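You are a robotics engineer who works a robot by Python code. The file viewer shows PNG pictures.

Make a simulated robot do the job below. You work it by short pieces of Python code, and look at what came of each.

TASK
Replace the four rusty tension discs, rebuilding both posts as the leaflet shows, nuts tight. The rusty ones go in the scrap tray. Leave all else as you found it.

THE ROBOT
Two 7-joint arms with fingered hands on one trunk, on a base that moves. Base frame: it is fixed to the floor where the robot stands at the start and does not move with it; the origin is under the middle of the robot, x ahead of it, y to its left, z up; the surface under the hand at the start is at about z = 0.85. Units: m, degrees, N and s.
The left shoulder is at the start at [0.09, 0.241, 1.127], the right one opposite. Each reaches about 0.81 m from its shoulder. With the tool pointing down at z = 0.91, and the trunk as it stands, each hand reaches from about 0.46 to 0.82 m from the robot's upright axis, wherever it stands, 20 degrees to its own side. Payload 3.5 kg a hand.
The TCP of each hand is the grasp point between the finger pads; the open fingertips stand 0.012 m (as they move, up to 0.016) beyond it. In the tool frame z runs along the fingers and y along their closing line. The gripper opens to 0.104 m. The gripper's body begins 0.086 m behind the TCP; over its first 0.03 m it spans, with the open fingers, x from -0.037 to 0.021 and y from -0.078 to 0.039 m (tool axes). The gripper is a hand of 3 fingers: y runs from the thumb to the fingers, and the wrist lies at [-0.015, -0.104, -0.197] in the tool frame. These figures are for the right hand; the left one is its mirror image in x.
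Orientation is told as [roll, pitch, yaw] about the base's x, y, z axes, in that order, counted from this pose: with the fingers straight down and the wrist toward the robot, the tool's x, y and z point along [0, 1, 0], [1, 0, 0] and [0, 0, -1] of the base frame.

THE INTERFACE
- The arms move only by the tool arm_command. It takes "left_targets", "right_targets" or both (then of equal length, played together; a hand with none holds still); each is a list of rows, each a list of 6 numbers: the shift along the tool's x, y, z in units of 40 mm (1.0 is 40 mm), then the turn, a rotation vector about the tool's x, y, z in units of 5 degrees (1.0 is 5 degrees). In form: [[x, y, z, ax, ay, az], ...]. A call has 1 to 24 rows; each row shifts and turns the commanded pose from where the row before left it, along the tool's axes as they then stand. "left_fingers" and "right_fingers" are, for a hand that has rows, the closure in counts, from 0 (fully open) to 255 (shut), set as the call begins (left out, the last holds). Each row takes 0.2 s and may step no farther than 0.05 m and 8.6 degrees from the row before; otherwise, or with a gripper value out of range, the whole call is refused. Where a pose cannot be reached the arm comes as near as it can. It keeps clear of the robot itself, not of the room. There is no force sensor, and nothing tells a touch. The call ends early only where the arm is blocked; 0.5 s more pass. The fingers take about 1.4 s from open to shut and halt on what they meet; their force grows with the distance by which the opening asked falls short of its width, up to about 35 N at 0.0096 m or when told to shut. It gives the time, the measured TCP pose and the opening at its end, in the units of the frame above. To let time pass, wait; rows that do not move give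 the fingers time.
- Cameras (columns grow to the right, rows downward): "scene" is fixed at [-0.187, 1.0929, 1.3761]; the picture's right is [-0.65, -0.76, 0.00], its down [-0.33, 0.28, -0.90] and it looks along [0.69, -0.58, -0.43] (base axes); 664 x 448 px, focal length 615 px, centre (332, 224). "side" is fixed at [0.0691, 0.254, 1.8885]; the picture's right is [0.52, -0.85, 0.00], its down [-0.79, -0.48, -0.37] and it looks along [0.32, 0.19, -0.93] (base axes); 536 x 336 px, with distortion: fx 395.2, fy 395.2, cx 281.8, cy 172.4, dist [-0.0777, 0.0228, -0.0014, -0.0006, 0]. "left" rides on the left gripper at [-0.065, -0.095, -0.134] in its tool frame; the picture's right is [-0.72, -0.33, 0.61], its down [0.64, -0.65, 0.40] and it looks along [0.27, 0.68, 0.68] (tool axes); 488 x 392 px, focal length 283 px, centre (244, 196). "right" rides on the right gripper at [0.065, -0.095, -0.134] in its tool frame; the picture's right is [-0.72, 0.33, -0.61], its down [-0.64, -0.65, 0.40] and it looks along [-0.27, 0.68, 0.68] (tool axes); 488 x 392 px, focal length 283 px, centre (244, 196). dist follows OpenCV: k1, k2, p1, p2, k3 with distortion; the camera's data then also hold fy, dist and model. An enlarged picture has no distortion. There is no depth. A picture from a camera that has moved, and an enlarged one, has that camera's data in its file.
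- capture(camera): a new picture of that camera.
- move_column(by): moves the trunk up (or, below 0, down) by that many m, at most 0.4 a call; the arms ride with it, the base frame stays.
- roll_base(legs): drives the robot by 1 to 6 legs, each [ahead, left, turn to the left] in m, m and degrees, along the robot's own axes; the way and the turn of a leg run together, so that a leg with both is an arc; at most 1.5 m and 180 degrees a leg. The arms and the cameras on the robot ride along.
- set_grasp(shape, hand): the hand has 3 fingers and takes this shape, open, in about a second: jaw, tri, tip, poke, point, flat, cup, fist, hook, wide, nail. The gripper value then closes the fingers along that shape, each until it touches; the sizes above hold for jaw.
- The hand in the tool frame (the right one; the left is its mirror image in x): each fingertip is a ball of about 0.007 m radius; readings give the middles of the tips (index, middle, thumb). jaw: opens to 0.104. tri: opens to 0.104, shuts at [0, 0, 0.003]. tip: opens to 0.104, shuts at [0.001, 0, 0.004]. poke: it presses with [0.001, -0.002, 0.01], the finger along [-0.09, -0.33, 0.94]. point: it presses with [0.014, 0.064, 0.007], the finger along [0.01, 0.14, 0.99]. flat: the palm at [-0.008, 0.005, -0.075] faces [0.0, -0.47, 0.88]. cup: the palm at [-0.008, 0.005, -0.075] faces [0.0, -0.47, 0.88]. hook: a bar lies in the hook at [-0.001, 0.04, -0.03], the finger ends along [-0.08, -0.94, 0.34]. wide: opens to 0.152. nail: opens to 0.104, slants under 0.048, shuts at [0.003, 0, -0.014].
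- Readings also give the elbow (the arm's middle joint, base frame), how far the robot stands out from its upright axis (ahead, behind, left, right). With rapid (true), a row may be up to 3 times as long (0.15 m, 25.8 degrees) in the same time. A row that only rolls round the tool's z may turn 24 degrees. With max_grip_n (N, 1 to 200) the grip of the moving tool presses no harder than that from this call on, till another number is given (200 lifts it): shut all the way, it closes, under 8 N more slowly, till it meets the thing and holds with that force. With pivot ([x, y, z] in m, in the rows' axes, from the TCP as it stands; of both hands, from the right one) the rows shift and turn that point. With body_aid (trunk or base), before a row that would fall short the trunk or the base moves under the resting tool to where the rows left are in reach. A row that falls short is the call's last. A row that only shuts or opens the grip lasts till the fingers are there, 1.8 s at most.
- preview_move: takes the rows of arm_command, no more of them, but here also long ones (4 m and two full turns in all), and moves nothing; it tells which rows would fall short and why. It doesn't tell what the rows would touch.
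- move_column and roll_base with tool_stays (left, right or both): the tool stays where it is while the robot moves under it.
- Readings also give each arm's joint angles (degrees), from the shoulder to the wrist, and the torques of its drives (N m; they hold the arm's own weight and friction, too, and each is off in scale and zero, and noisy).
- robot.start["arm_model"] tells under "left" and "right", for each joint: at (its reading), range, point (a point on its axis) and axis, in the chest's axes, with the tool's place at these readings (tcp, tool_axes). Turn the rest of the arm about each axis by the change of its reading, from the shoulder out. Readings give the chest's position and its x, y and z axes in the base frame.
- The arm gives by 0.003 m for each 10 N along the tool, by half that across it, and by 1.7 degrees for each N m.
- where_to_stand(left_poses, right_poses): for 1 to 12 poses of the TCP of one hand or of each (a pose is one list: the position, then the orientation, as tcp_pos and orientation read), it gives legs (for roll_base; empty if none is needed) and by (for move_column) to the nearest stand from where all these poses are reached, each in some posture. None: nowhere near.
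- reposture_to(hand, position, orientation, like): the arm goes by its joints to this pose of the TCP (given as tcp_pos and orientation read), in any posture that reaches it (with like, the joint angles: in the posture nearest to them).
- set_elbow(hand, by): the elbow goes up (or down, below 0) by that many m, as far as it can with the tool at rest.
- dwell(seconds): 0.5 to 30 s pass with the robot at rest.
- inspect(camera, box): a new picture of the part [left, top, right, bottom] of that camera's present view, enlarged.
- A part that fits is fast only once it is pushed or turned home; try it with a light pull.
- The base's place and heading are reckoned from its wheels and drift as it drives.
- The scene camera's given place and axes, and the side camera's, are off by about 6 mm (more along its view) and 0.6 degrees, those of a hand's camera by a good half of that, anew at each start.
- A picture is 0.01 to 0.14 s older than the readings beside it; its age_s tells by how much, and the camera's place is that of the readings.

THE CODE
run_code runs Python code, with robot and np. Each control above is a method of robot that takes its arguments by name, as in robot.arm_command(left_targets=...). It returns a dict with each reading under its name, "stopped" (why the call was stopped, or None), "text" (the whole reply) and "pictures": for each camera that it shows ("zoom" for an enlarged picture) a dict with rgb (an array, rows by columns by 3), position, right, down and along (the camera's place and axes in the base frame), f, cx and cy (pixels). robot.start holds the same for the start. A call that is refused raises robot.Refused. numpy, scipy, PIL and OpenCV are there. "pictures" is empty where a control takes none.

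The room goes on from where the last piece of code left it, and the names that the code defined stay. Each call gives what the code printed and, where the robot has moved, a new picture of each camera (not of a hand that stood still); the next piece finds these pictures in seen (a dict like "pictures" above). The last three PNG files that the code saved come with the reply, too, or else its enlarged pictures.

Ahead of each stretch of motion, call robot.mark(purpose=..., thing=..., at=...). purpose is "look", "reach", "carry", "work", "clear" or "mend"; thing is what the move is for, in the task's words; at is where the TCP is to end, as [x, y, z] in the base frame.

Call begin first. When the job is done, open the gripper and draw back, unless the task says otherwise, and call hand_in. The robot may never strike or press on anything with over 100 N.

Request:
begin()

```text
The code runs in /workdir/runs/start0.
t: 0.0
left_tcp_pos: [0.3237, 0.4655, 1.1063]
left_orientation: [0.0, 0.1, -0.1]
left_finger_gap: 0.1037
left_shape: jaw
left_fingertips: [[-0.0059, 0.0581, 0.0028], [0.0108, 0.0582, 0.0042], [0.0004, -0.0595, 0.0013]]
left_joint angles: [4.8, 72.4, 66.8, 123.6, 91.2, -115.2, 19.1]
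left_joint torques: [3.26, 8.74, 4.53, -1.02, -0.2, 0.55, -0.04]
left_elbow: [0.0968, 0.536, 1.06]
right_tcp_pos: [0.4957, 0.0471, 1.0669]
right_orientation: [0.0, 0.1, 0.1]
right_finger_gap: 0.1034
right_shape: jaw
right_fingertips: [[0.0055, 0.0581, 0.0027], [-0.0117, 0.0586, 0.0041], [0.0006, -0.0595, 0.0021]]
right_joint angles: [110.6, 4.5, -73.8, 96.7, -116.8, 105.4, -95.4]
right_joint torques: [11.17, 1.79, 4.96, -1.29, -0.56, -0.09, 0.05]
right_elbow: [0.3891, -0.2383, 1.1871]
trunk travel left (down, up): [-0.225, 0.529]
robot x, y, heading: [-0.0049, 0.0023, -0.0]
stands out: [0.572, 0.24, 0.598, 0.303]
chest position: [0.0699, 0.0006, 1.1307]
chest axes: [[0.9807, 0.0, -0.1953], [0.0, 1.0, 0.0], [0.1953, 0.0, 0.9807]]
at 0 s; pictures: scene, right, left, side
```

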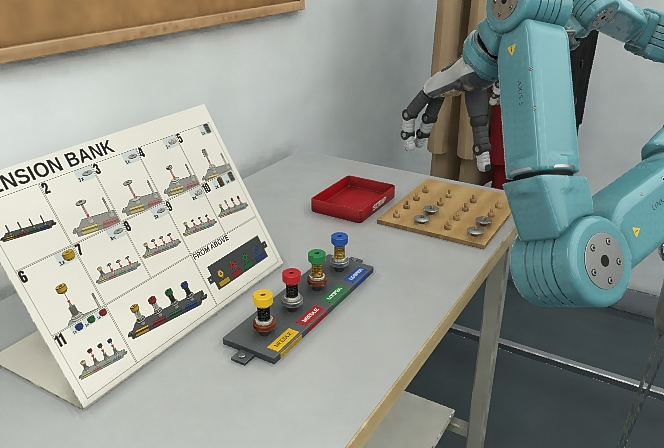

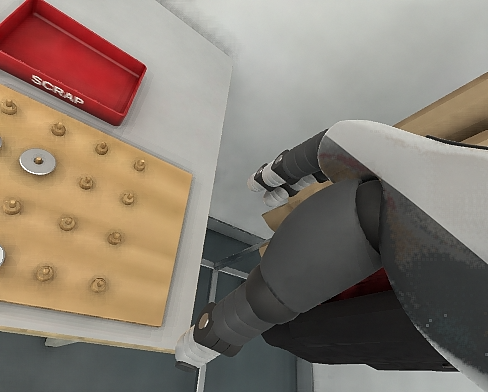

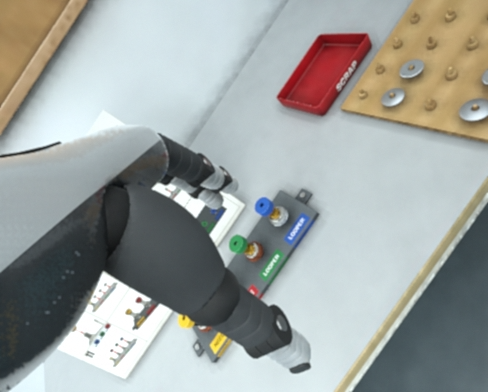

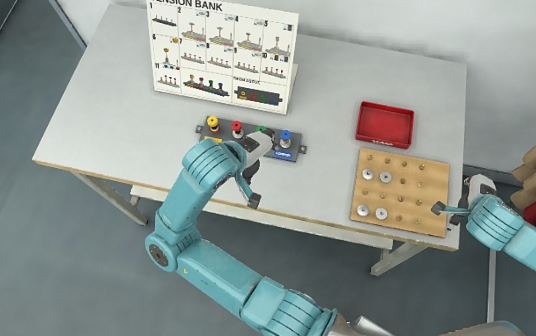

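```python
import numpy as np
from PIL import Image
def save(p,name):
    Image.fromarray(np.asarray(p['rgb']).astype('uint8')).save(name)
def insp(cam,box,name):
    r=robot.inspect(camera=cam,box=box)
    p=r['pictures']['zoom']; save(p,name); print(name,p['rgb'].shape,p['f'],p['cx'],p['cy'])
    return p
z1=insp('scene',[0,100,150,260],'a1.png')
z2=insp('scene',[130,100,290,260],'a2.png')
z3=insp('scene',[30,240,190,410],'a3.png')
print(robot.start.keys())
print(robot.start['arm_model'])
```

```text
a1.png (448, 664, 3) 1723.2 929.6 347.2
a2.png (448, 664, 3) 1723.2 673.6 347.2
a3.png (448, 664, 3) 1621.9 874.9 -42.2
dict_keys(['stopped', 'text', 't', 'left_tcp_pos', 'left_orientation', 'left_finger_gap', 'left_shape', 'left_fingertips', 'left_joint angles', 'left_joint torques', 'left_elbow', 'right_tcp_pos', 'right_orientation', 'right_finger_gap', 'right_shape', 'right_fingertips', 'right_joint angles', 'right_joint torques', 'right_elbow', 'trunk travel left (down, up)', 'robot x, y, heading', 'stands out', 'chest position', 'chest axes', 'pictures', 'arm_model'])
{'left': {'at': [4.8, 72.41, 66.79, 123.6, 91.22, -115.17, 19.09], 'range': [[-66.0, 170.0], [-23.0, 147.0], [-147.0, 147.0], [2.0, 144.0], [-164.0, 164.0], [-115.0, 115.0], [-172.0, 172.0]], 'point': [[0.02, 0.1735, 0.0], [0.02, 0.2405, 0.0], [0.0223, 0.3268, -0.0272], [0.0368, 0.536, -0.0648], [0.0649, 0.5368, 0.0245], [0.1127, 0.4808, 0.1989], [0.1537, 0.4808, 0.1623]], 'axis': [[0.0, -1.0, 0.0], [0.9965, 0.0, 0.0837], [-0.0253, -0.9533, 0.3011], [0.9473, -0.1191, -0.2974], [-0.252, 0.2961, -0.9213], [-0.218, -0.9449, -0.2441], [-0.7462, 0.0002, 0.6658]], 'slides': [False, False, False, False, False, False, False], 'tcp': [0.2536, 0.4657, 0.0258], 'tool_axes': [[0.0002, 1.0, 0.0], [0.9808, -0.0002, 0.1953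], [0.1953, 0.0, -0.9808]]}, 'right': {'at': [110.59, 4.48, -73.77, 96.71, -116.82, 105.4, -95.45], 'range': [[-66.0, 170.0], [-23.0, 147.0], [-147.0, 147.0], [2.0, 144.0], [-164.0, 164.0], [-115.0, 115.0], [-172.0, 172.0]], 'point': [[0.02, -0.1735, 0.0], [0.02, -0.2405, 0.0], [0.1044, -0.2476, 0.0317], [0.3007, -0.2366, 0.114], [0.315, -0.1501, 0.1468], [0.2891, 0.0316, 0.1932], [0.3301, 0.0316, 0.1566]], 'axis': [[0.0, -1.0, 0.0], [0.3516, 0.0, -0.9361], [0.9333, -0.078, 0.3506], [-0.358, -0.2786, 0.8912], [-0.137, 0.9598, 0.245], [-0.6627, 0.095, -0.7428], [0.7462, -0.0001, -0.6658]], 'slides': [False, False, False, False, False, False, False], 'tcp': [0.43, 0.0467, 0.0201], 'tool_axes': [[0.0001, 1.0, 0.0], [0.9808, -0.0001, 0.1953], [0.1953, -0.0001, -0.9808]]}}
at 0 s; pictures: a1.png, a2.png, a3.png
```

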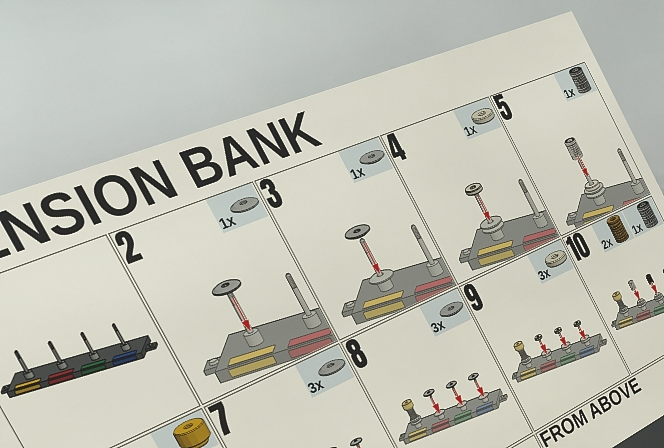

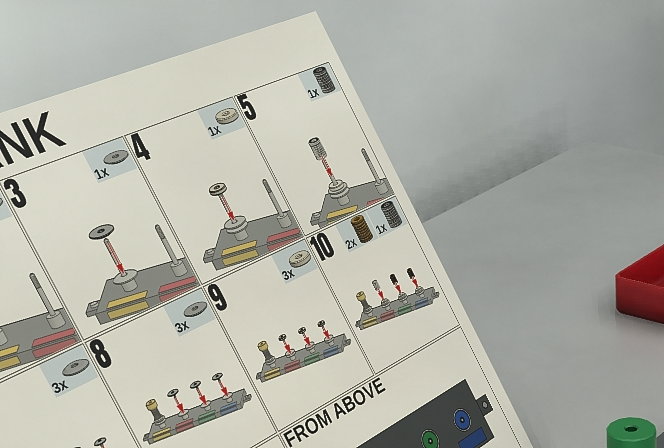

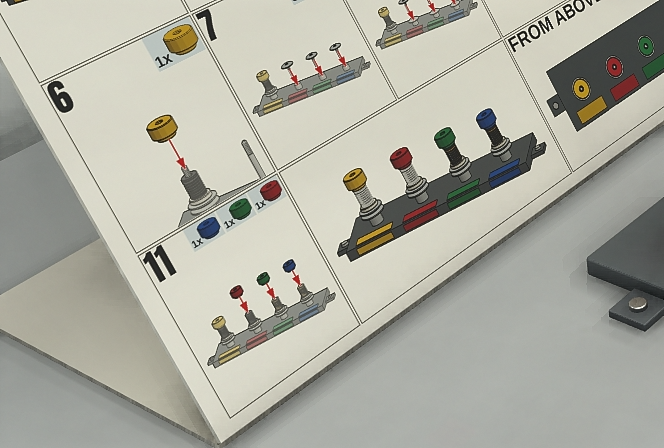

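```python
z1=insp('scene',[35,155,135,230],'a1.png')
z2=insp('scene',[115,130,225,205],'a2.png')
z3=insp('scene',[110,270,220,345],'a3.png')
```

```text
a1.png (448, 664, 3) 3676.2 1807.4 412.2
a2.png (448, 664, 3) 3676.2 1299.7 561.5
a3.png (448, 664, 3) 3676.2 1329.5 -274.8
at 0 s; pictures: a1.png, a2.png, a3.png
```

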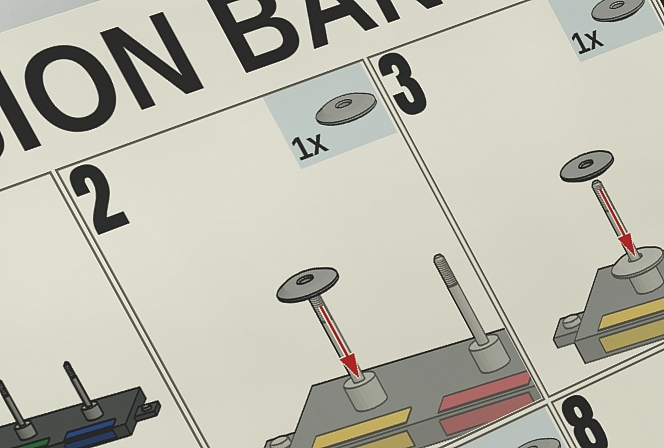

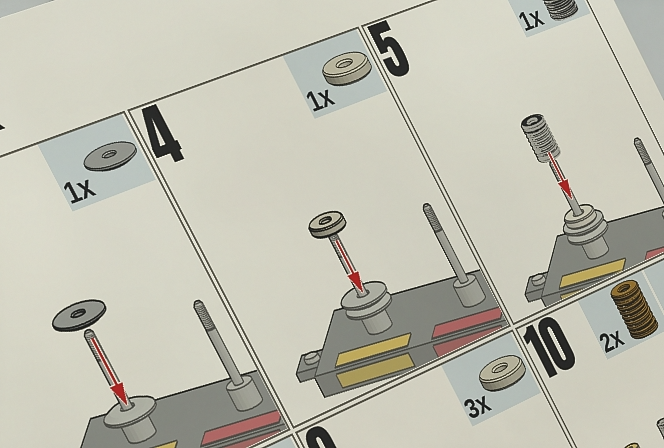

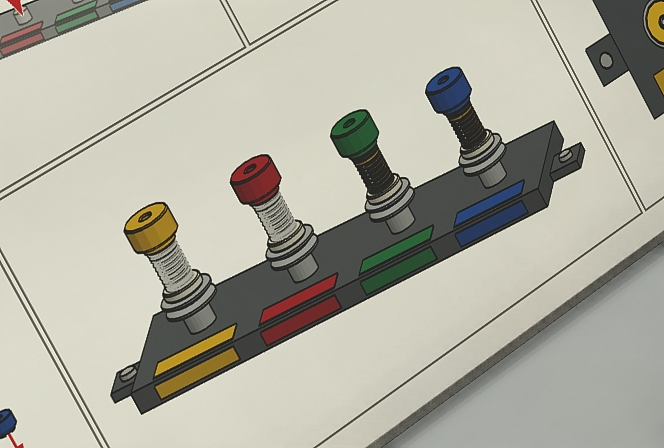

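```python
z4=insp('scene',[225,260,335,345],'a4.png')
z5=insp('scene',[275,220,385,305],'a5.png')
z6=insp('scene',[390,170,510,255],'a6.png')
```

```text
a4.png (448, 664, 3) 3243.7 606.1 -189.7
a5.png (448, 664, 3) 3243.7 342.5 21.1
a6.png (448, 664, 3) 3243.7 -289.9 284.6
at 0 s; pictures: a4.png, a5.png, a6.png
```

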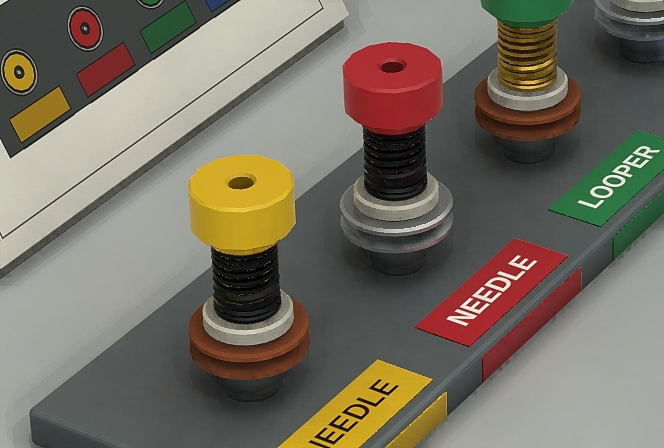

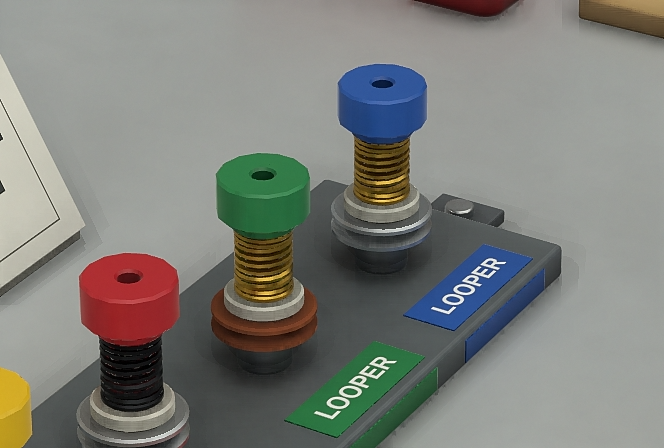

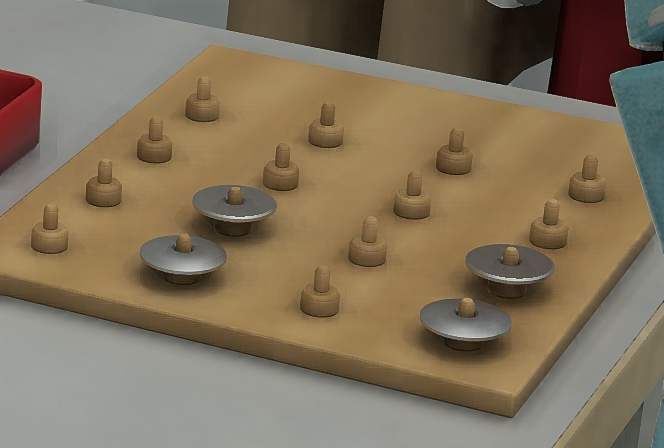

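```python
z7=insp('scene',[408,196,448,232],'a4.png')
z8=insp('scene',[460,208,500,242],'a5.png')
z9=insp('side',[345,140,455,240],'a6.png')
```

```text
a4.png (448, 664, 3) 7658.7 -862.7 348.4
a5.png (448, 664, 3) 8109.3 -1618.1 210.8
a6.png (332, 536, 3) 1289.0 -123.0 106.9
at 0 s; pictures: a4.png, a5.png, a6.png
```

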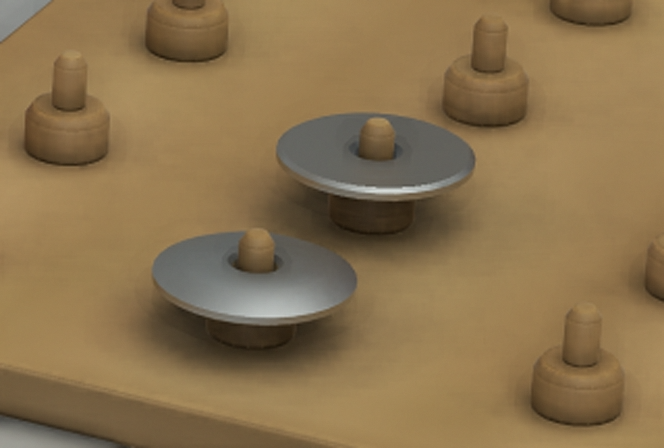

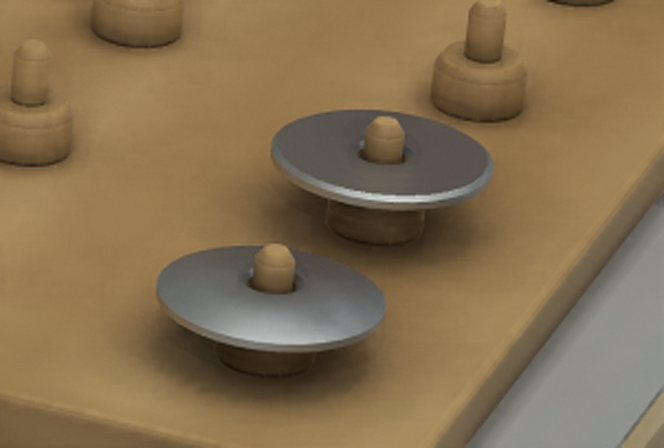

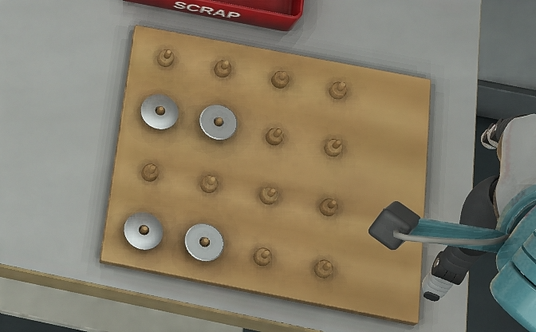

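```python
z10=insp('side',[145,0,235,60],'a1.png')
z11=insp('side',[215,10,305,70],'a2.png')
z12=insp('side',[185,100,315,170],'a3.png')
```

```text
a1.png (332, 536, 3) 2084.3 760.5 927.8
a2.png (332, 536, 3) 2126.1 386.6 884.7
a3.png (332, 536, 3) 1621.0 399.4 320.0
at 0 s; pictures: a1.png, a2.png, a3.png
```

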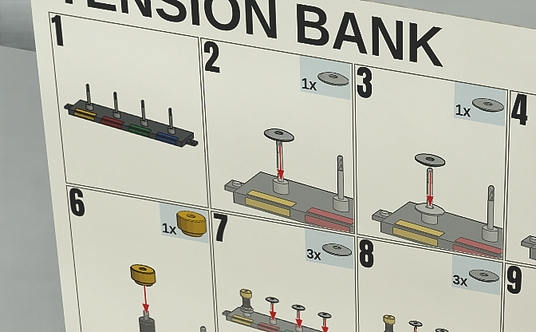

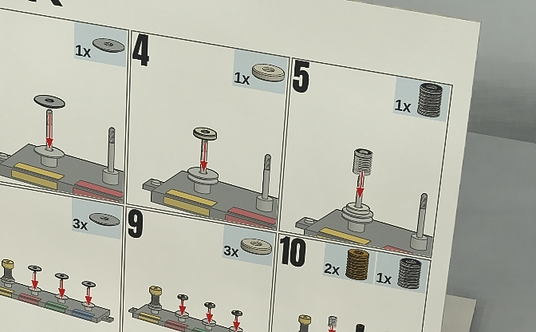

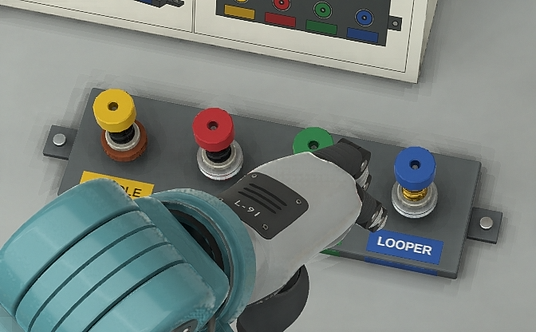

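```python
z=insp('scene',[65,163,105,225],'a1.png')
z=insp('scene',[110,148,150,208],'a2.png')
z=insp('scene',[125,293,170,333],'a3.png')
```

```text
a1.png (448, 664, 3) 4447.0 2116.8 440.8
a2.png (448, 664, 3) 4595.2 1840.3 567.5
a3.png (448, 664, 3) 6892.9 2398.4 -772.8
at 0 s; pictures: a1.png, a2.png, a3.png
```

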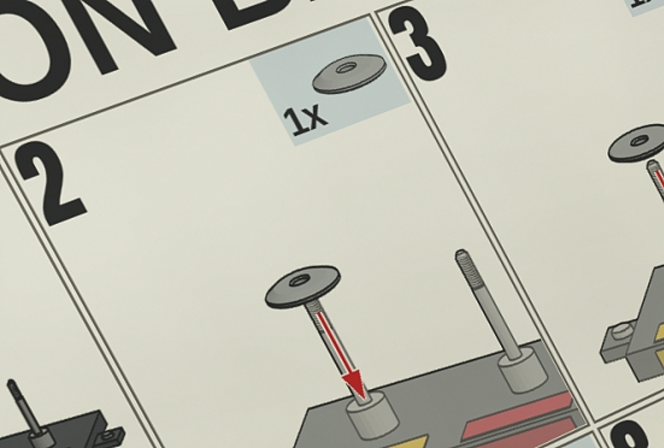

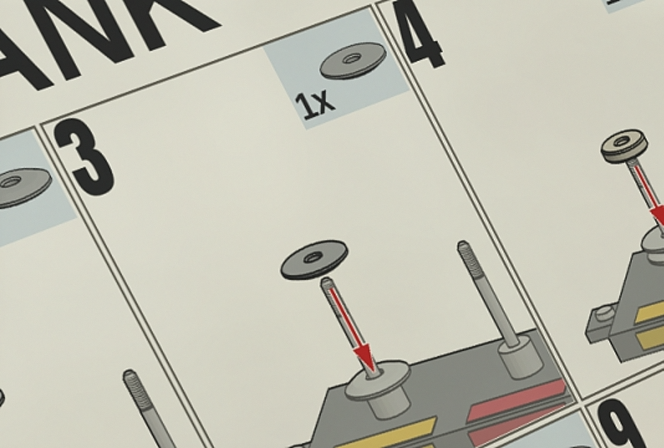

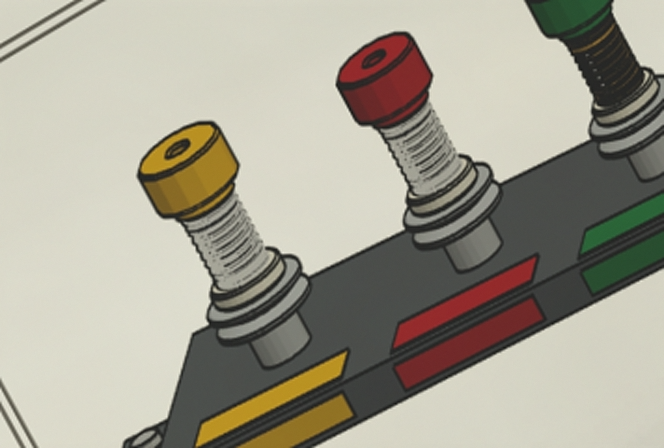

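```python
zy=insp('scene',[240,285,290,340],'a4.png')
zr=insp('scene',[268,262,318,317],'a5.png')
zg=insp('scene',[295,242,345,297],'a6.png')
```

```text
a4.png (448, 664, 3) 5013.0 877.7 -496.9
a5.png (448, 664, 3) 5013.0 649.7 -309.5
a6.png (448, 664, 3) 5013.0 429.7 -146.6
at 0 s; pictures: a4.png, a5.png, a6.png
```

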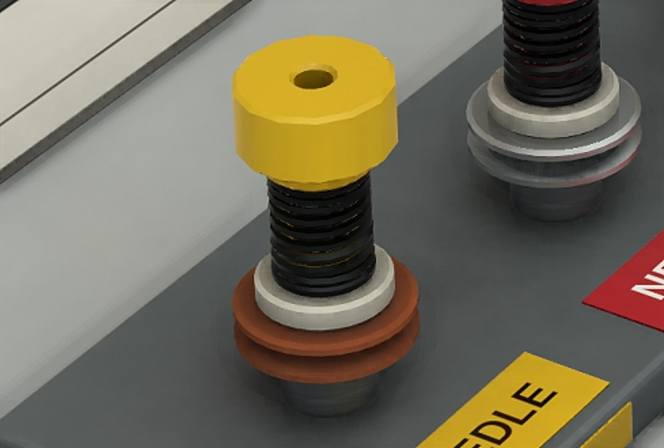

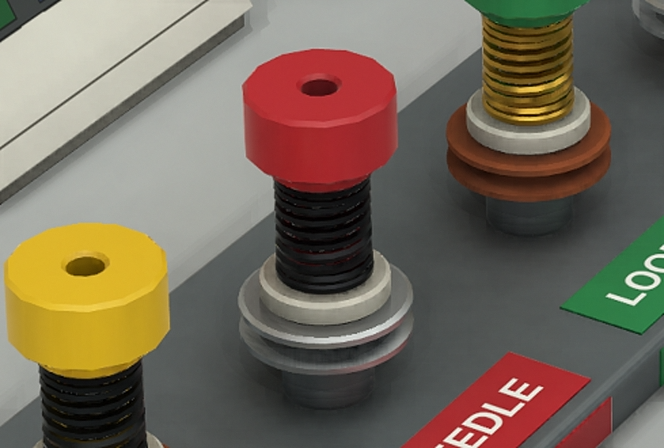

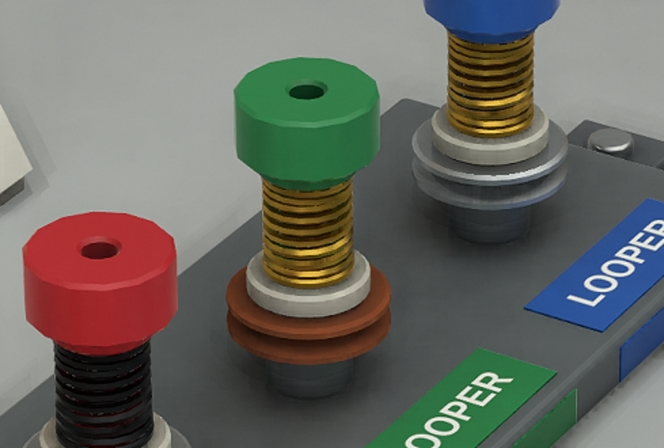

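```python
import cv2
P0=robot.start['pictures']
for k,p in P0.items():
    print(k,{a:(b if a!='rgb' else b.shape) for a,b in p.items()})
print({a:(b if a!='rgb' else b.shape) for a,b in z9.items()})
def ray(p,u,v):
    if 'dist' in p and p['dist'] is not None and np.any(np.array(p['dist'])!=0):
        K=np.array([[p['f'],0,p['cx']],[0,p.get('fy',p['f']),p['cy']],[0,0,1.]])
        x,y=cv2.undistortPoints(np.array([[[u,v]]],float),K,np.array(p['dist'],float))[0,0]
    else:
        x=(u-p['cx'])/p['f']; y=(v-p['cy'])/p.get('fy',p['f'])
    d=x*np.array(p['right'])+y*np.array(p['down'])+np.array(p['along'])
    return np.array(p['position'],float),d/np.linalg.norm(d)
def tri(*obs):
    A=np.zeros((3,3));b=np.zeros(3);R=[]
    for p,u,v in obs:
        o,d=ray(p,u,v);M=np.eye(3)-np.outer(d,d);A+=M;b+=M@o;R.append((o,M))
    x=np.linalg.solve(A,b)
    return x,[float(np.linalg.norm(M@(x-o))) for o,M in R]
def onz(p,u,v,z):
    o,d=ray(p,u,v);return o+d*(z-o[2])/d[2]
def proj(p,X):
    X=np.array(X,float)-np.array(p['position'])
    x,y,z=X@np.array(p['right']),X@np.array(p['down']),X@np.array(p['along'])
    return np.stack([p['cx']+p['f']*x/z,p['cy']+p.get('fy',p['f'])*y/z],-1)
np.set_printoptions(precision=4,suppress=True,linewidth=160)
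print('Y',tri((z4,241,181),(z12,114,106)))
print('R',tri((z4,393,65),(z12,212,125)))
print('G',tri((z5,263,174),(z12,313,145)))
print('B',tri((z5,382,82),(z12,415,163)))
print('bolt',tri((z5,459,206),(z12,486,223)))
for n,a,b in [('d1',(184,238),(160,110)),('d2',(235,190),(218,121)),('d3',(467,302),(144,229)),('d4',(511,251),(205,241)),('p00',(51,207),(167,53)),('p03',(203,79),(341,85)),('p33',(590,158),(326,266))]:
    print(n,tri((z6,*a),(z9,*b)))
```

```text
scene {'position': array([-0.187 ,  1.0929,  1.3761]), 'right': array([-0.6457, -0.7636,  0.    ]), 'down': array([-0.3268,  0.2764, -0.9038]), 'along': array([ 0.6901, -0.5836, -0.428 ]), 'f': 615.4, 'cx': 332.0, 'cy': 224.0, 'age_s': 0.113, 'rgb': (448, 664, 3)}
right {'position': array([0.4006, 0.1131, 1.2013]), 'right': array([ 0.3271, -0.719 ,  0.6133]), 'down': array([-0.6525, -0.6413, -0.4037]), 'along': array([ 0.6835, -0.2681, -0.6789]), 'f': 282.9, 'cx': 244.0, 'cy': 196.0, 'age_s': 0.046, 'rgb': (392, 488, 3)}
left {'position': array([0.2298, 0.3994, 1.241 ]), 'right': array([-0.3275, -0.7185, -0.6136]), 'down': array([-0.6519,  0.642 , -0.4037]), 'along': array([ 0.6839,  0.2677, -0.6787]), 'f': 282.9, 'cx': 244.0, 'cy': 196.0, 'age_s': 0.035, 'rgb': (392, 488, 3)}
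side {'position': array([0.0691, 0.254 , 1.8885]), 'right': array([ 0.5211, -0.8535,  0.    ]), 'down': array([-0.7926, -0.4839, -0.3711]), 'along': array([ 0.3167,  0.1934, -0.9286]), 'f': 395.2, 'cx': 281.8, 'cy': 172.4, 'fy': 395.2, 'dist': array([-0.0777,  0.0228, -0.0014, -0.0006,  0.    ]), 'model': 'radial', 'age_s': 0.074, 'rgb': (336, 536, 3)}
{'position': array([0.0691, 0.254 , 1.8885]), 'right': array([ 0.5211, -0.8535,  0.    ]), 'down': array([-0.7926, -0.4839, -0.3711]), 'along': array([ 0.3167,  0.1934, -0.9286]), 'f': 1289.0, 'cx': -123.0, 'cy': 106.9, 'age_s': 0.074, 'rgb': (332, 536, 3)}
Y (array([0.4284, 0.6987, 0.9267]), [0.0012478108926209611, 0.0012478108926210027])
R (array([0.4499, 0.6335, 0.9281]), [0.0015932371158202854, 0.001593237115820422])
G (array([0.4724, 0.5676, 0.9282]), [0.0015611128789686365, 0.0015611128789686857])
B (array([0.4954, 0.5021, 0.929 ]), [0.0021311973235537338, 0.0021311973235535408])
bolt (array([0.5118, 0.4534, 0.861 ]), [0.0017698743226369623, 0.0017698743226371055])
d1 (array([0.5323, 0.2583, 0.8809]), [0.0020950370183657986, 0.002095037018365944])
d2 (array([0.5483, 0.2124, 0.8819]), [0.0021432045352124626, 0.0021432045352124543])
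d3 (array([0.432 , 0.2222, 0.8806]), [0.0028175257857123628, 0.002817525785712498])
d4 (array([0.4485, 0.1756, 0.8808]), [0.002924463229137677, 0.0029244632291378306])
p00 (array([0.5822, 0.2769, 0.8817]), [0.001929805110826402, 0.0019298051108263801])
p03 (array([0.6315, 0.1379, 0.8828]), [0.002175590729114569, 0.0021755907291145407])
p33 (array([0.4802, 0.084 , 0.8819]), [0.002581643024355923, 0.0025816430243559402])
at 0 s; pictures: none, as the robot has not moved
```

```python
S,D,L0,R0=P0['scene'],P0['side'],P0['left'],P0['right']
for n,uv in [('table FL',(33,160)),('table FR',(459,246)),('table BR',(467,65))]:
    print(n,onz(D,*uv,0.85))
print('leaflet BL',tri((S,82,407),(D,154,90)))
print('leaflet BR',tri((S,283,263),(D,286,113)))
print('leaflet TR',tri((S,204,104),(D,299,13)))
for n,a,b in [('tray FL',(360,208),(356,133)),('tray FR',(395,185),(411,141)),('tray BR',(349,176),(414,110)),('tray BL',(311,198),(361,101))]:
    print(n,tri((S,*a),(D,*b)))
from scipy.spatial.transform import Rotation as Rot
from scipy.optimize import least_squares
AM=robot.start['arm_model']
R0T=np.array([[0,1,0],[1,0,0],[0,0,-1.]]).T
def ori2R(o): return Rot.from_euler('xyz',o,degrees=True).as_matrix()@R0T
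def R2ori(R): return Rot.from_matrix(R@R0T.T).as_euler('xyz',degrees=True)
def fk(hand,q,chest=None,full=False):
    m=AM[hand]; R=np.eye(3); t=np.zeros(3); pts=[]
    for i in range(7):
        a=np.array(m['axis'][i]);a=a/np.linalg.norm(a);p=np.array(m['point'][i])
        pts.append(R@p+t)
        Ri=Rot.from_rotvec(a*np.radians(q[i]-m['at'][i])).as_matrix()
        t=t+R@(p-Ri@p); R=R@Ri
    pos=R@np.array(m['tcp'])+t; Rt=R@np.array(m['tool_axes']).T
    cp,cR=chest
    if full: return cp+cR@pos,cR@Rt,np.array([cp+cR@p for p in pts])
    return cp+cR@pos,cR@Rt
def chest_of(r): return np.array(r['chest position']),np.array(r['chest axes']).T
CH=chest_of(robot.start)
print(fk('left',robot.start['left_joint angles'],CH,True))
```

```text
table FL [0.0742 1.1162 0.85  ]
table FR [ 0.4892 -0.0461  0.85  ]
table BR [1.0578 0.1517 0.85  ]
leaflet BL (array([0.4493, 0.9504, 0.8573]), [0.00040666774617829666, 0.00040666774617843283])
leaflet BR (array([0.5862, 0.5547, 0.8593]), [0.0038005879537383104, 0.003800587953738121])
leaflet TR (array([0.7244, 0.6027, 1.1187]), [0.001151281791960382, 0.001151281791960072])
tray FL (array([0.6189, 0.343 , 0.8916]), [0.002832797299299474, 0.002832797299299303])
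tray FR (array([0.6752, 0.1951, 0.8876]), [0.008321442090649675, 0.008321442090649656])
tray BR (array([0.7791, 0.2309, 0.8849]), [0.004465257206299982, 0.004465257206299677])
tray BL (array([0.7244, 0.3799, 0.8881]), [0.0016221201501582328, 0.0016221201501586035])
(array([0.3236, 0.4664, 1.1064]), array([[-0.0004,  1.    , -0.0002],
       [ 1.    ,  0.0004,  0.    ],
       [-0.    , -0.0002, -1.    ]]), array([[0.0895, 0.1741, 1.1268],
       [0.0895, 0.2411, 1.1268],
       [0.0865, 0.3274, 1.0997],
       [0.0933, 0.5366, 1.0599],
       [0.1383, 0.5374, 1.142 ],
       [0.2192, 0.4814, 1.3037],
       [0.2523, 0.4815, 1.2598]]))
at 0 s; pictures: none, as the robot has not moved
```

```python
def ik(hand,pos,R,q0,chest,w=0.002,qref=None):
    rg=np.array(AM[hand]['range']);lo,hi=rg[:,0]+1,rg[:,1]-1
    q0=np.clip(q0,lo+1e-3,hi-1e-3); qref=q0 if qref is None else qref
    def f(q):
        p,Rt=fk(hand,q,chest)
        return np.r_[(p-pos)*100,Rot.from_matrix(Rt@R.T).as_rotvec()*30,w*(q-qref)]
    s=least_squares(f,q0,bounds=(lo,hi),max_nfev=40,xtol=1e-5,ftol=1e-5)
    return s.x,np.linalg.norm(s.fun[:3])/100,np.degrees(np.linalg.norm(s.fun[3:6])/30)
import time
def yawrange(hand,pos,chest,q0,y0=0,step=15):
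    q,e,a=ik(hand,pos,ori2R([0,0,y0]),q0,chest)
    q,e,a=ik(hand,pos,ori2R([0,0,y0]),q,chest)
    if e>0.002 or a>0.5: return None,q
    out=[]
    for s in(-1,1):
        qq=q.copy();y=y0
        while abs(y)<300:
            qn,e,a=ik(hand,pos,ori2R([0,0,y+s*step]),qq,chest)
            if e>0.002 or a>0.5: break
            qq=qn;y+=s*step
        out.append((y,np.round(qq)))
    return out,np.round(q)
t0=time.time()
ql=np.array(robot.start['left_joint angles'])
for dz in(0,0.15,0.3):
    ch=(CH[0]+[0,0,dz],CH[1])
    for n,p in[('Y',[0.4284,0.6987,0.92]),('G',[0.4724,0.5676,0.92]),('d4',[0.4485,0.1756,0.875]),('tray',[0.70,0.29,0.90])]:
        print(dz,n,yawrange('left',np.array(p),ch,ql,y0=20))
print(time.time()-t0)
```

```text
0 Y ([(-25, array([ 61.,  69.,   0.,  32.,  74., -93., -74.])), (155, array([  96.,   48.,  -55.,   12.,   24., -108.,  111.]))], array([  3.,  70.,  36.,  75.,  67., -73.,  -8.]))
0 G ([(-85, array([  90.,   56.,  -47.,   20.,   89., -114., -116.])), (170, array([ 113.,   48., -124.,   40.,  100., -114.,  155.]))], array([  6.,  68.,  25., 101.,  57., -77.,  20.]))
0 d4 ([(-235, array([ 103.,   22., -102.,   93.,  101., -114., -163.])), (80, array([ 104.,   25., -103.,  113.,   79., -114.,  166.]))], array([  65.,   40.,  -64.,  135.,   31., -114.,   90.]))
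0 tray (None, array([-65.    , 146.    ,  58.8268,  71.9118,  72.4687, -52.5635,  69.3467]))
0.15 Y ([(-10, array([ 33.,  58.,  20.,  37.,  71., -73., -68.])), (140, array([ 66.,  40.,  10.,  23., -24., -92., 101.]))], array([ 11.,  54.,  28.,  65.,  58., -60., -19.]))
0.15 G ([(-70, array([  69.,   49.,   -9.,   12.,   66.,  -97., -117.])), (155, array([  62.,   24.,   18.,   40.,  -32., -114.,  117.]))], array([  8.,  47.,  20.,  92.,  41., -66.,   8.]))
0.15 d4 ([(-235, array([  75.,   19.,  -91.,   80.,   73., -113., -171.])), (95, array([  23.,  -21.,  -12.,   93.,  -58., -114.,   91.]))], array([ 14.,  16., -30., 120., -14., -92.,  50.]))
0.15 tray ([(-40, array([ 77.,  14., -12.,  13.,  51., -58., -64.])), (65, array([ 76.,  -1., -22.,  16., -18., -71.,  82.]))], array([ 56.,  13., -19.,  56.,   4., -65.,  31.]))
0.3 Y ([(20, array([ 42.,  45.,  35.,  11.,  50., -40., -64.])), (20, array([ 42.,  45.,  35.,  11.,  50., -40., -64.]))], array([ 42.,  45.,  35.,  11.,  50., -40., -64.]))
0.3 G ([(-25, array([ 36.,  40.,  14.,  31.,  69., -62., -85.])), (125, array([ 54.,  18.,  28.,  25., -45., -77., 106.]))], array([ 15.,  33.,  17.,  67.,  36., -45.,  -9.]))
0.3 d4 ([(-160, array([  62.,    1.,  -71.,   12.,   82.,  -88., -154.])), (155, array([ 58., -14.,  22.,  12., -39., -94., 169.]))], array([  6.,   5., -22.,  92., -25., -59.,  51.]))
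0.3 tray (None, array([ 62.7694,   4.6119, -21.3834,  11.3074,  -3.304 , -27.6109,  38.4823]))
19.264662265777588
at 0 s; pictures: none, as the robot has not moved
```

```python
f1=insp('scene',[390,95,500,175],'a1.png')
f2=insp('right',[160,290,260,380],'a2.png')
f3=insp('right',[235,140,335,220],'a3.png')
```

```text
a1.png (448, 664, 3) 3446.4 -300.8 722.4
a2.png (392, 488, 3) 1232.0 392.1 -409.4
a3.png (392, 488, 3) 1380.3 43.9 274.1
at 0 s; pictures: a1.png, a2.png, a3.png
```

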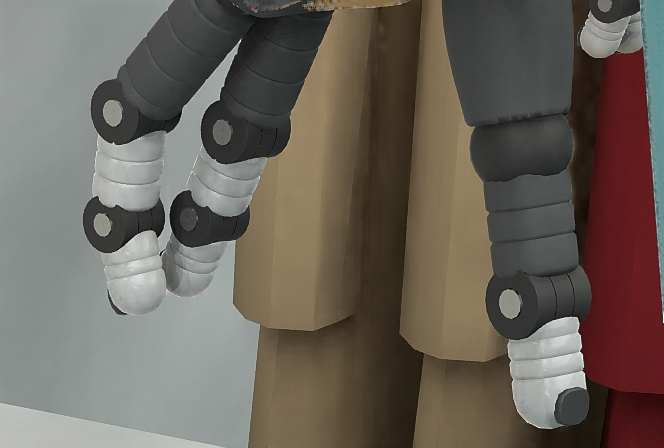

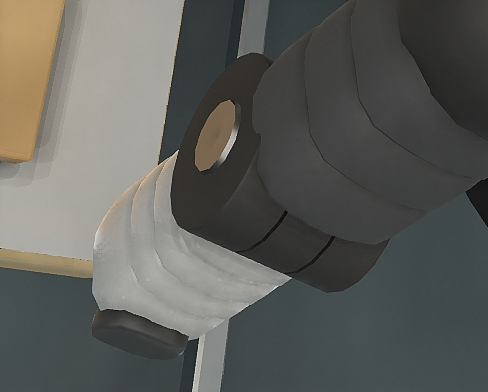

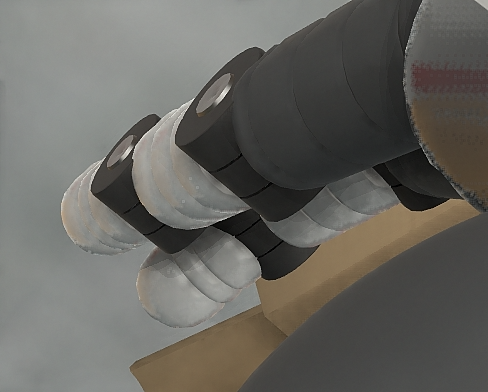

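```python
def overlay(p,circles,name=None,scale=2,pts=None):
    im=cv2.resize(np.asarray(p['rgb']).astype('uint8'),None,fx=scale,fy=scale,interpolation=cv2.INTER_CUBIC).copy()
    t=np.linspace(0,2*np.pi,48,endpoint=False)
    for c in circles:
        x,y,z,r=c[:4];col=c[4] if len(c)>4 else (0,255,255)
        uv=proj(p,np.c_[x+r*np.cos(t),y+r*np.sin(t),np.full_like(t,z)])
        for u,v in uv: cv2.circle(im,(int(round(u*scale)),int(round(v*scale))),1,col,-1)
    if pts is not None:
        for X in pts:
            u,v=proj(p,X); cv2.drawMarker(im,(int(round(u*scale)),int(round(v*scale))),(255,0,255),cv2.MARKER_CROSS,14,1)
    if name: Image.fromarray(im).save(name)
    return im
Yt=onz(zy,314.5,76.5,0.9275); print(Yt)
def zfront(p,c,r,v):
    # height of the circle (radius r, axis c) whose lowest picture point is on row v
    t=np.linspace(0,2*np.pi,180)
    from scipy.optimize import brentq
    return brentq(lambda z: proj(p,np.c_[c[0]+r*np.cos(t),c[1]+r*np.sin(t),np.full_like(t,z)])[:,1].max()-v,0.8,1.0)
for n,r,v in[('nut top',0.013,119),('nut bot',0.014,179),('collar bot',0.009,191),('spring bot',0.009,297),('washer top',0.012,316),('washer bot',0.012,330),('upper rim top',0.016,349),('upper rim bot',0.016,356),('lower rim top',0.016,377),('lower rim bot',0.016,383),('boss bot',0.008,417)]:
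    print(n,round(zfront(zy,Yt,r,v),4))
x,y=Yt[:2]
overlay(zy,[(x,y,0.9275,0.013),(x,y,0.9145,0.014),(x,y,0.886,0.012),(x,y,0.881,0.016),(x,y,0.875,0.016),(x,y,0.861,0.008)],'a1.png')
za=insp('scene',[248,305,282,337],'a2.png')
```

```text
[0.4253 0.6993 0.9275]
nut top 0.9273
nut bot 0.9162
collar bot 0.9106
spring bot 0.8892
washer top 0.8874
washer bot 0.8846
upper rim top 0.8835
upper rim bot 0.8821
lower rim top 0.8778
lower rim bot 0.8765
boss bot 0.8638
a2.png (448, 664, 3) 8616.1 1270.0 -1134.0
at 0 s; pictures: a1.png, a2.png
```

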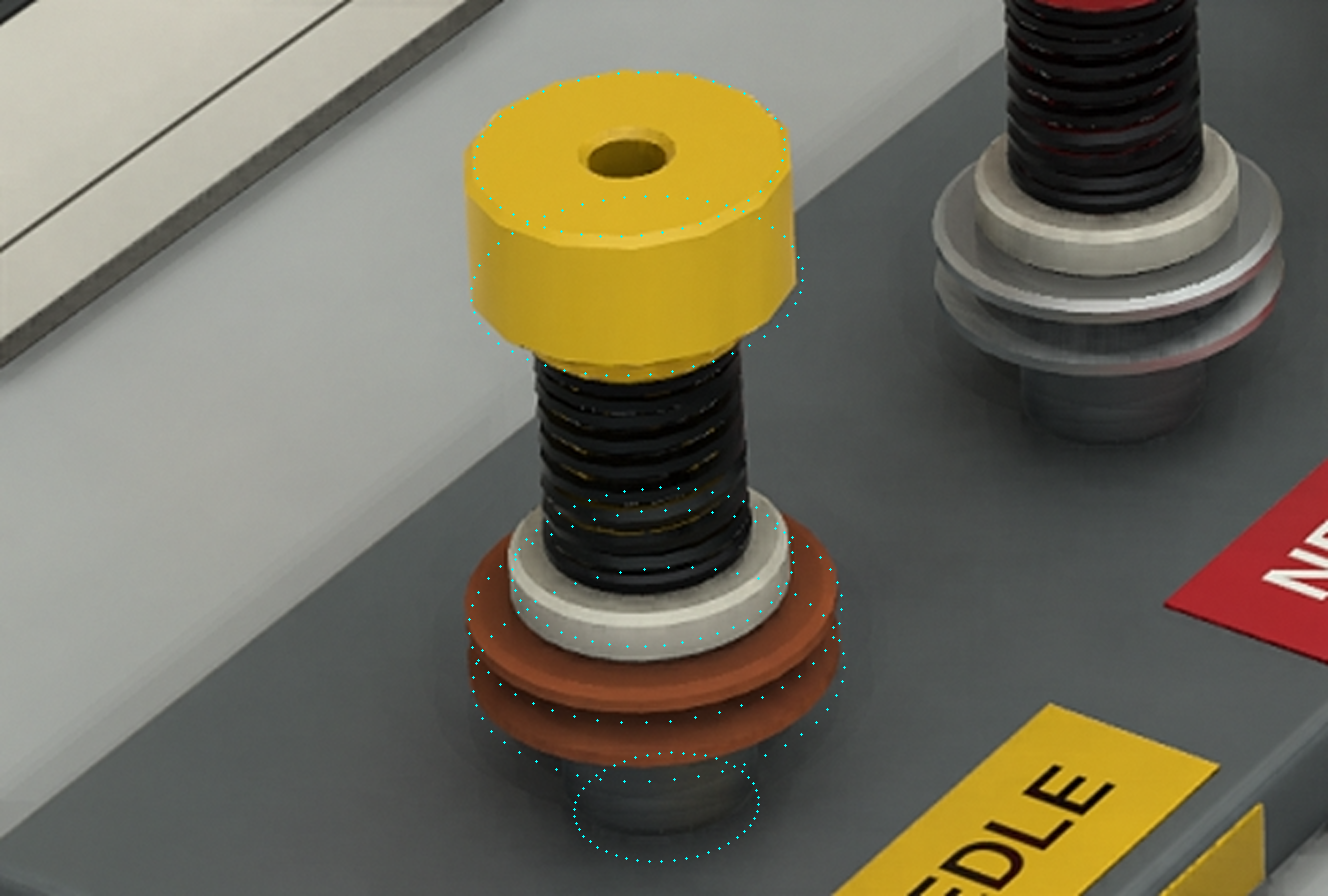

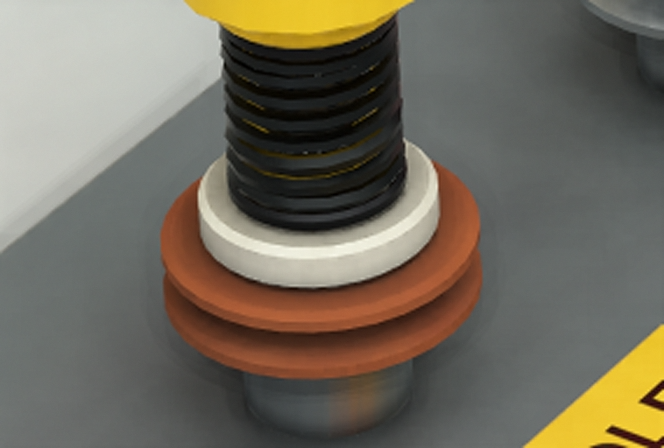

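```python
ST=dict(robot.start)
def cur(hand='left'):
    return np.array(ST[hand+'_tcp_pos'],float),ori2R(ST[hand+'_orientation'])
def rows_from(p0,R0,poses):
    rows=[]
    for p,R in poses:
        d=R0.T@(np.array(p)-p0)/0.04
        a=np.degrees(Rot.from_matrix(R0.T@R).as_rotvec())/5
        rows.append([float(v) for v in np.r_[d,a]]);p0,R0=np.array(p,float),R
    return rows
def prev(lst,hand='left'):
    p0,R0=cur(hand)
    r=robot.preview_move(**{hand+'_targets':rows_from(p0,R0,[(p,ori2R([0,0,y])) for p,y in lst])})
    print(r['text'])
Y=[0.428,0.699,0.925];G=[0.472,0.568,0.925]
prev([(Y,20)]+[(Y,y) for y in range(10,-50,-10)])
prev([(Y,20)]+[(Y,y) for y in range(40,190,10)])
prev([(G,20)]+[(G,y) for y in range(0,-100,-10)])
prev([(G,20)]+[(G,y) for y in range(40,190,10)])
for yw in (20,0,-20,-40):
    print(yw);prev([([0.53,0.26,0.95],yw),([0.532,0.258,0.875],yw),([0.548,0.212,0.875],yw),([0.432,0.222,0.875],yw),([0.4485,0.1756,0.875],yw),([0.4485,0.1756,0.93],yw),([0.7,0.29,0.93],yw),([0.7,0.29,0.88],yw)])
print(robot.where_to_stand(left_poses=[Y+[0,0,-40],Y+[0,0,140],G+[0,0,-40],G+[0,0,140],[0.4485,0.1756,0.875,0,0,0],[0.432,0.222,0.93,0,0,0],[0.7,0.29,0.88,0,0,0]])['text'])
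```

```text
left hand would fall short: row 7 (row 7: the arm is stretched; short by 0.001 m and 9.0 degrees; no clear posture reaches the last pose from here; it does with the base 0.071 m ahead and 0.071 to the left; it does with the tool turned by [30.0, 3.0, 0.0] degrees about the base axes; with body_aid the robot looks for a place from which the rows are in reach)
left fingertips at the last pose, as now bent (base frame): [[0.469, 0.658, 0.923], [0.481, 0.67, 0.922], [0.383, 0.737, 0.924]]
left hand would fall short: row 14, 15, 16 (row 14: the arm is stretched; short by 0.002 m and 5.0 degrees; no clear posture reaches the last pose from here; it does with the base 0.071 m ahead and 0.071 to the left; it does with the tool turned by [21.0, -21.0, 0.0] degrees about the base axes; with body_aid the robot looks for a place from which the rows are in reach)
left fingertips at the last pose, as now bent (base frame): [[0.37, 0.705, 0.923], [0.369, 0.688, 0.922], [0.487, 0.699, 0.924]]
every row is in reach
left fingertips at the last pose, as now bent (base frame): [[0.467, 0.51, 0.923], [0.484, 0.509, 0.922], [0.472, 0.627, 0.924]]
every row is in reach
left fingertips at the last pose, as now bent (base frame): [[0.414, 0.574, 0.923], [0.414, 0.557, 0.922], [0.531, 0.569, 0.924]]
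20
left hand would fall short: row 8 (row 8: joint 1, 2 at its end (1 is at the shoulder); short by 0.008 m and 0.0 degrees; another posture of the arm reaches the last pose; with body_aid the robot looks for a place from which the rows are in reach)
left fingertips at the last pose, as now bent (base frame): [[0.758, 0.305, 0.878], [0.753, 0.321, 0.877], [0.646, 0.271, 0.879]]
0
every row is in reach
left fingertips at the last pose, as now bent (base frame): [[0.759, 0.285, 0.878], [0.76, 0.302, 0.877], [0.642, 0.291, 0.879]]
-20
every row is in reach
left fingertips at the last pose, as now bent (base frame): [[0.754, 0.265, 0.878], [0.76, 0.281, 0.877], [0.646, 0.311, 0.879]]
-40
left hand would fall short: row 8 (row 8: joint 1, 2 at its end (1 is at the shoulder); short by 0.038 m and 0.0 degrees; another posture of the arm reaches the last pose; with body_aid the robot looks for a place from which the rows are in reach)
left fingertips at the last pose, as now bent (base frame): [[0.742, 0.249, 0.878], [0.753, 0.261, 0.877], [0.656, 0.329, 0.879]]
legs: [[0.0, 0.15, 0.0]]
by: -0.1
at 0 s; pictures: scene, side
```

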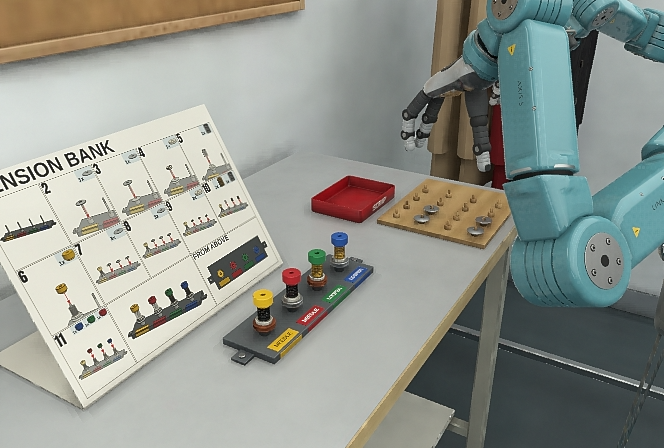

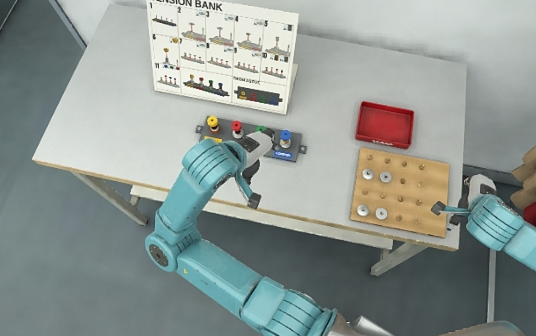

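```python
from scipy.spatial.transform import Slerp
CMD={'p':np.array([0.3237,0.4660,1.1063]),'R':ori2R([0,0,0])}
LOG=[]
def upd(r,quiet=False):
    global ST
    ST.update({k:v for k,v in r.items() if k not in('pictures',)})
    p,R=cur()
    LOG.append(dict(t=r.get('t'),cp=CMD['p'].copy(),cR=CMD['R'].copy(),p=p,R=R,q=np.array(ST['left_joint angles']),tips=np.array(ST['left_fingertips']),gap=ST['left_finger_gap'],tq=np.array(ST['left_joint torques']),chest=chest_of(ST),pics=r.get('pictures')))
    if not quiet:
        print('#%d t'%(len(LOG)-1),r.get('t'),'stopped',r.get('stopped'),'| cmd',CMD['p'],np.round(R2ori(CMD['R']),1),'meas',p,ST['left_orientation'],'err mm',np.round((p-CMD['p'])*1000,1))
        print('   gap',ST['left_finger_gap'],'tips',ST['left_fingertips'],'q',ST['left_joint angles'],'tq',ST['left_joint torques'])
    return r
def send(poses,fingers=None,grip=None,**kw):
    rows=rows_from(CMD['p'],CMD['R'],poses)
    a=dict(left_targets=rows,**kw)
    if fingers is not None:a['left_fingers']=int(fingers)
    if grip is not None:a['max_grip_n']=grip
    r=robot.arm_command(**a)
    CMD['p'],CMD['R']=np.array(poses[-1][0],float),poses[-1][1]
    upd(r)
    if r.get('stopped') or 'short' in r['text']: print(r['text'])
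    return r
def path(wps,vmax=0.04,wmax=8.0,blend=0.02,v0=None,v1=None,acc=0.016):
    """wps: list of (pos,yaw or R). polyline with rounded corners, one pose a row"""
    Ps=[CMD['p']]+[np.array(w[0],float) for w in wps]
    Rs=[CMD['R']]+[ori2R([0,0,w[1]]) if np.isscalar(w[1]) else w[1] for w in wps]
    n=len(Ps);dense=[];us=[]
    def seg(a,b,ua,ub,k=30):
        for s in np.linspace(0,1,k,endpoint=False): dense.append(a+(b-a)*s);us.append(ua+(ub-ua)*s)
    a,ua=Ps[0],0.
    for i in range(1,n-1):
        l0=np.linalg.norm(Ps[i]-Ps[i-1]);l1=np.linalg.norm(Ps[i+1]-Ps[i])
        bl=wps[i-1][2] if len(wps[i-1])>2 else blend
        f0=min(bl/max(l0,1e-9),0.5);f1=min(bl/max(l1,1e-9),0.5)
        A=Ps[i]+(Ps[i-1]-Ps[i])*f0;B=Ps[i]+(Ps[i+1]-Ps[i])*f1
        seg(a,A,ua,i-f0)
        for s in np.linspace(0,1,20,endpoint=False):
            dense.append((1-s)**2*A+2*s*(1-s)*Ps[i]+s*s*B);us.append((1-s)**2*(i-f0)+2*s*(1-s)*i+s*s*(i+f1))
        a,ua=B,i+f1
    seg(a,Ps[-1],ua,n-1);dense.append(Ps[-1]);us.append(n-1)
    dense=np.array(dense);us=np.clip(np.array(us),0,n-1)
    sl=Slerp(np.arange(n),Rot.from_matrix(np.array(Rs)));RR=sl(us)
    ds=np.linalg.norm(np.diff(dense,axis=0),axis=1);da=np.degrees((RR[:-1].inv()*RR[1:]).magnitude())
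    c=np.maximum(np.maximum(ds,da/wmax*vmax),1e-9);s=np.r_[0,np.cumsum(c)];sm=(s[:-1]+s[1:])/2
    v0=0.004 if v0 is None else v0;v1=0.003 if v1 is None else v1
    v=np.minimum(vmax,np.minimum(np.sqrt(v0**2+2*acc*sm),np.sqrt(v1**2+2*acc*0.6*(s[-1]-sm))))
    T=np.r_[0,np.cumsum(c/v)];N=max(1,int(np.ceil(T[-1])))
    tt=np.linspace(0,T[-1],N+1)[1:]
    pp=np.stack([np.interp(tt,T,dense[:,k]) for k in range(3)],1);uu=np.clip(np.interp(tt,T,us),0,n-1)
    return [(pp[i],sl(uu[i]).as_matrix()) for i in range(N)]
def go(wps,fingers=None,grip=None,**kw):
    ps=path(wps,**kw);assert len(ps)<=24,len(ps)
    print('rows',len(ps));return send(ps,fingers,grip)
def counts(gap): return int(round(255*(1-gap/0.104)))
l0a=insp('left',[205,180,325,280],'a1.png')
l0b=insp('left',[345,5,487,125],'a2.png')
tgt=[0.427,0.699,0.965]
robot.mark(purpose='reach',thing='yellow nut',at=[0.427,0.699,0.925])
r=robot.set_grasp(shape='tri',hand='left');upd(r)
r=go([([0.415,0.675,0.995],-17),(tgt,-20)],fingers=counts(0.048),blend=0.03)
```

```text
a1.png (392, 488, 3) 1108.8 161.7 62.7
a2.png (392, 488, 3) 924.0 -309.1 623.9
#0 t 0.9 stopped None | cmd [0.3237 0.466  1.1063] [0. 0. 0.] meas [0.3237 0.4654 1.1063] [0.0, 0.1, -0.1] err mm [ 0.  -0.6  0. ]
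   gap 0.1021 tips [[-0.0081, 0.0585, 0.0031], [0.0086, 0.0584, 0.0038], [0.0004, -0.0595, 0.0013]] q [4.8, 72.4, 66.8, 123.6, 91.2, -115.2, 19.1] tq [3.35, 8.59, 4.39, -0.89, -0.2, 0.59, -0.07]
rows 11
#1 t 3.6 stopped None | cmd [0.427 0.699 0.965] [  0.   0. -20.] meas [0.4284 0.6981 0.9661] [-0.2, -0.1, -20.2] err mm [ 1.4 -0.9  1.1]
   gap 0.0482 tips [[-0.0078, 0.0305, 0.0035], [0.0094, 0.0311, 0.0052], [0.0002, -0.032, 0.0031]] q [-31.5, 101.5, 29.3, 38.4, 141.1, -73.9, -70.9] tq [7.34, 8.57, 5.17, -1.68, 0.38, 0.25, -0.05]
at 4 s; pictures: scene, left, side, a1.png, a2.png
```

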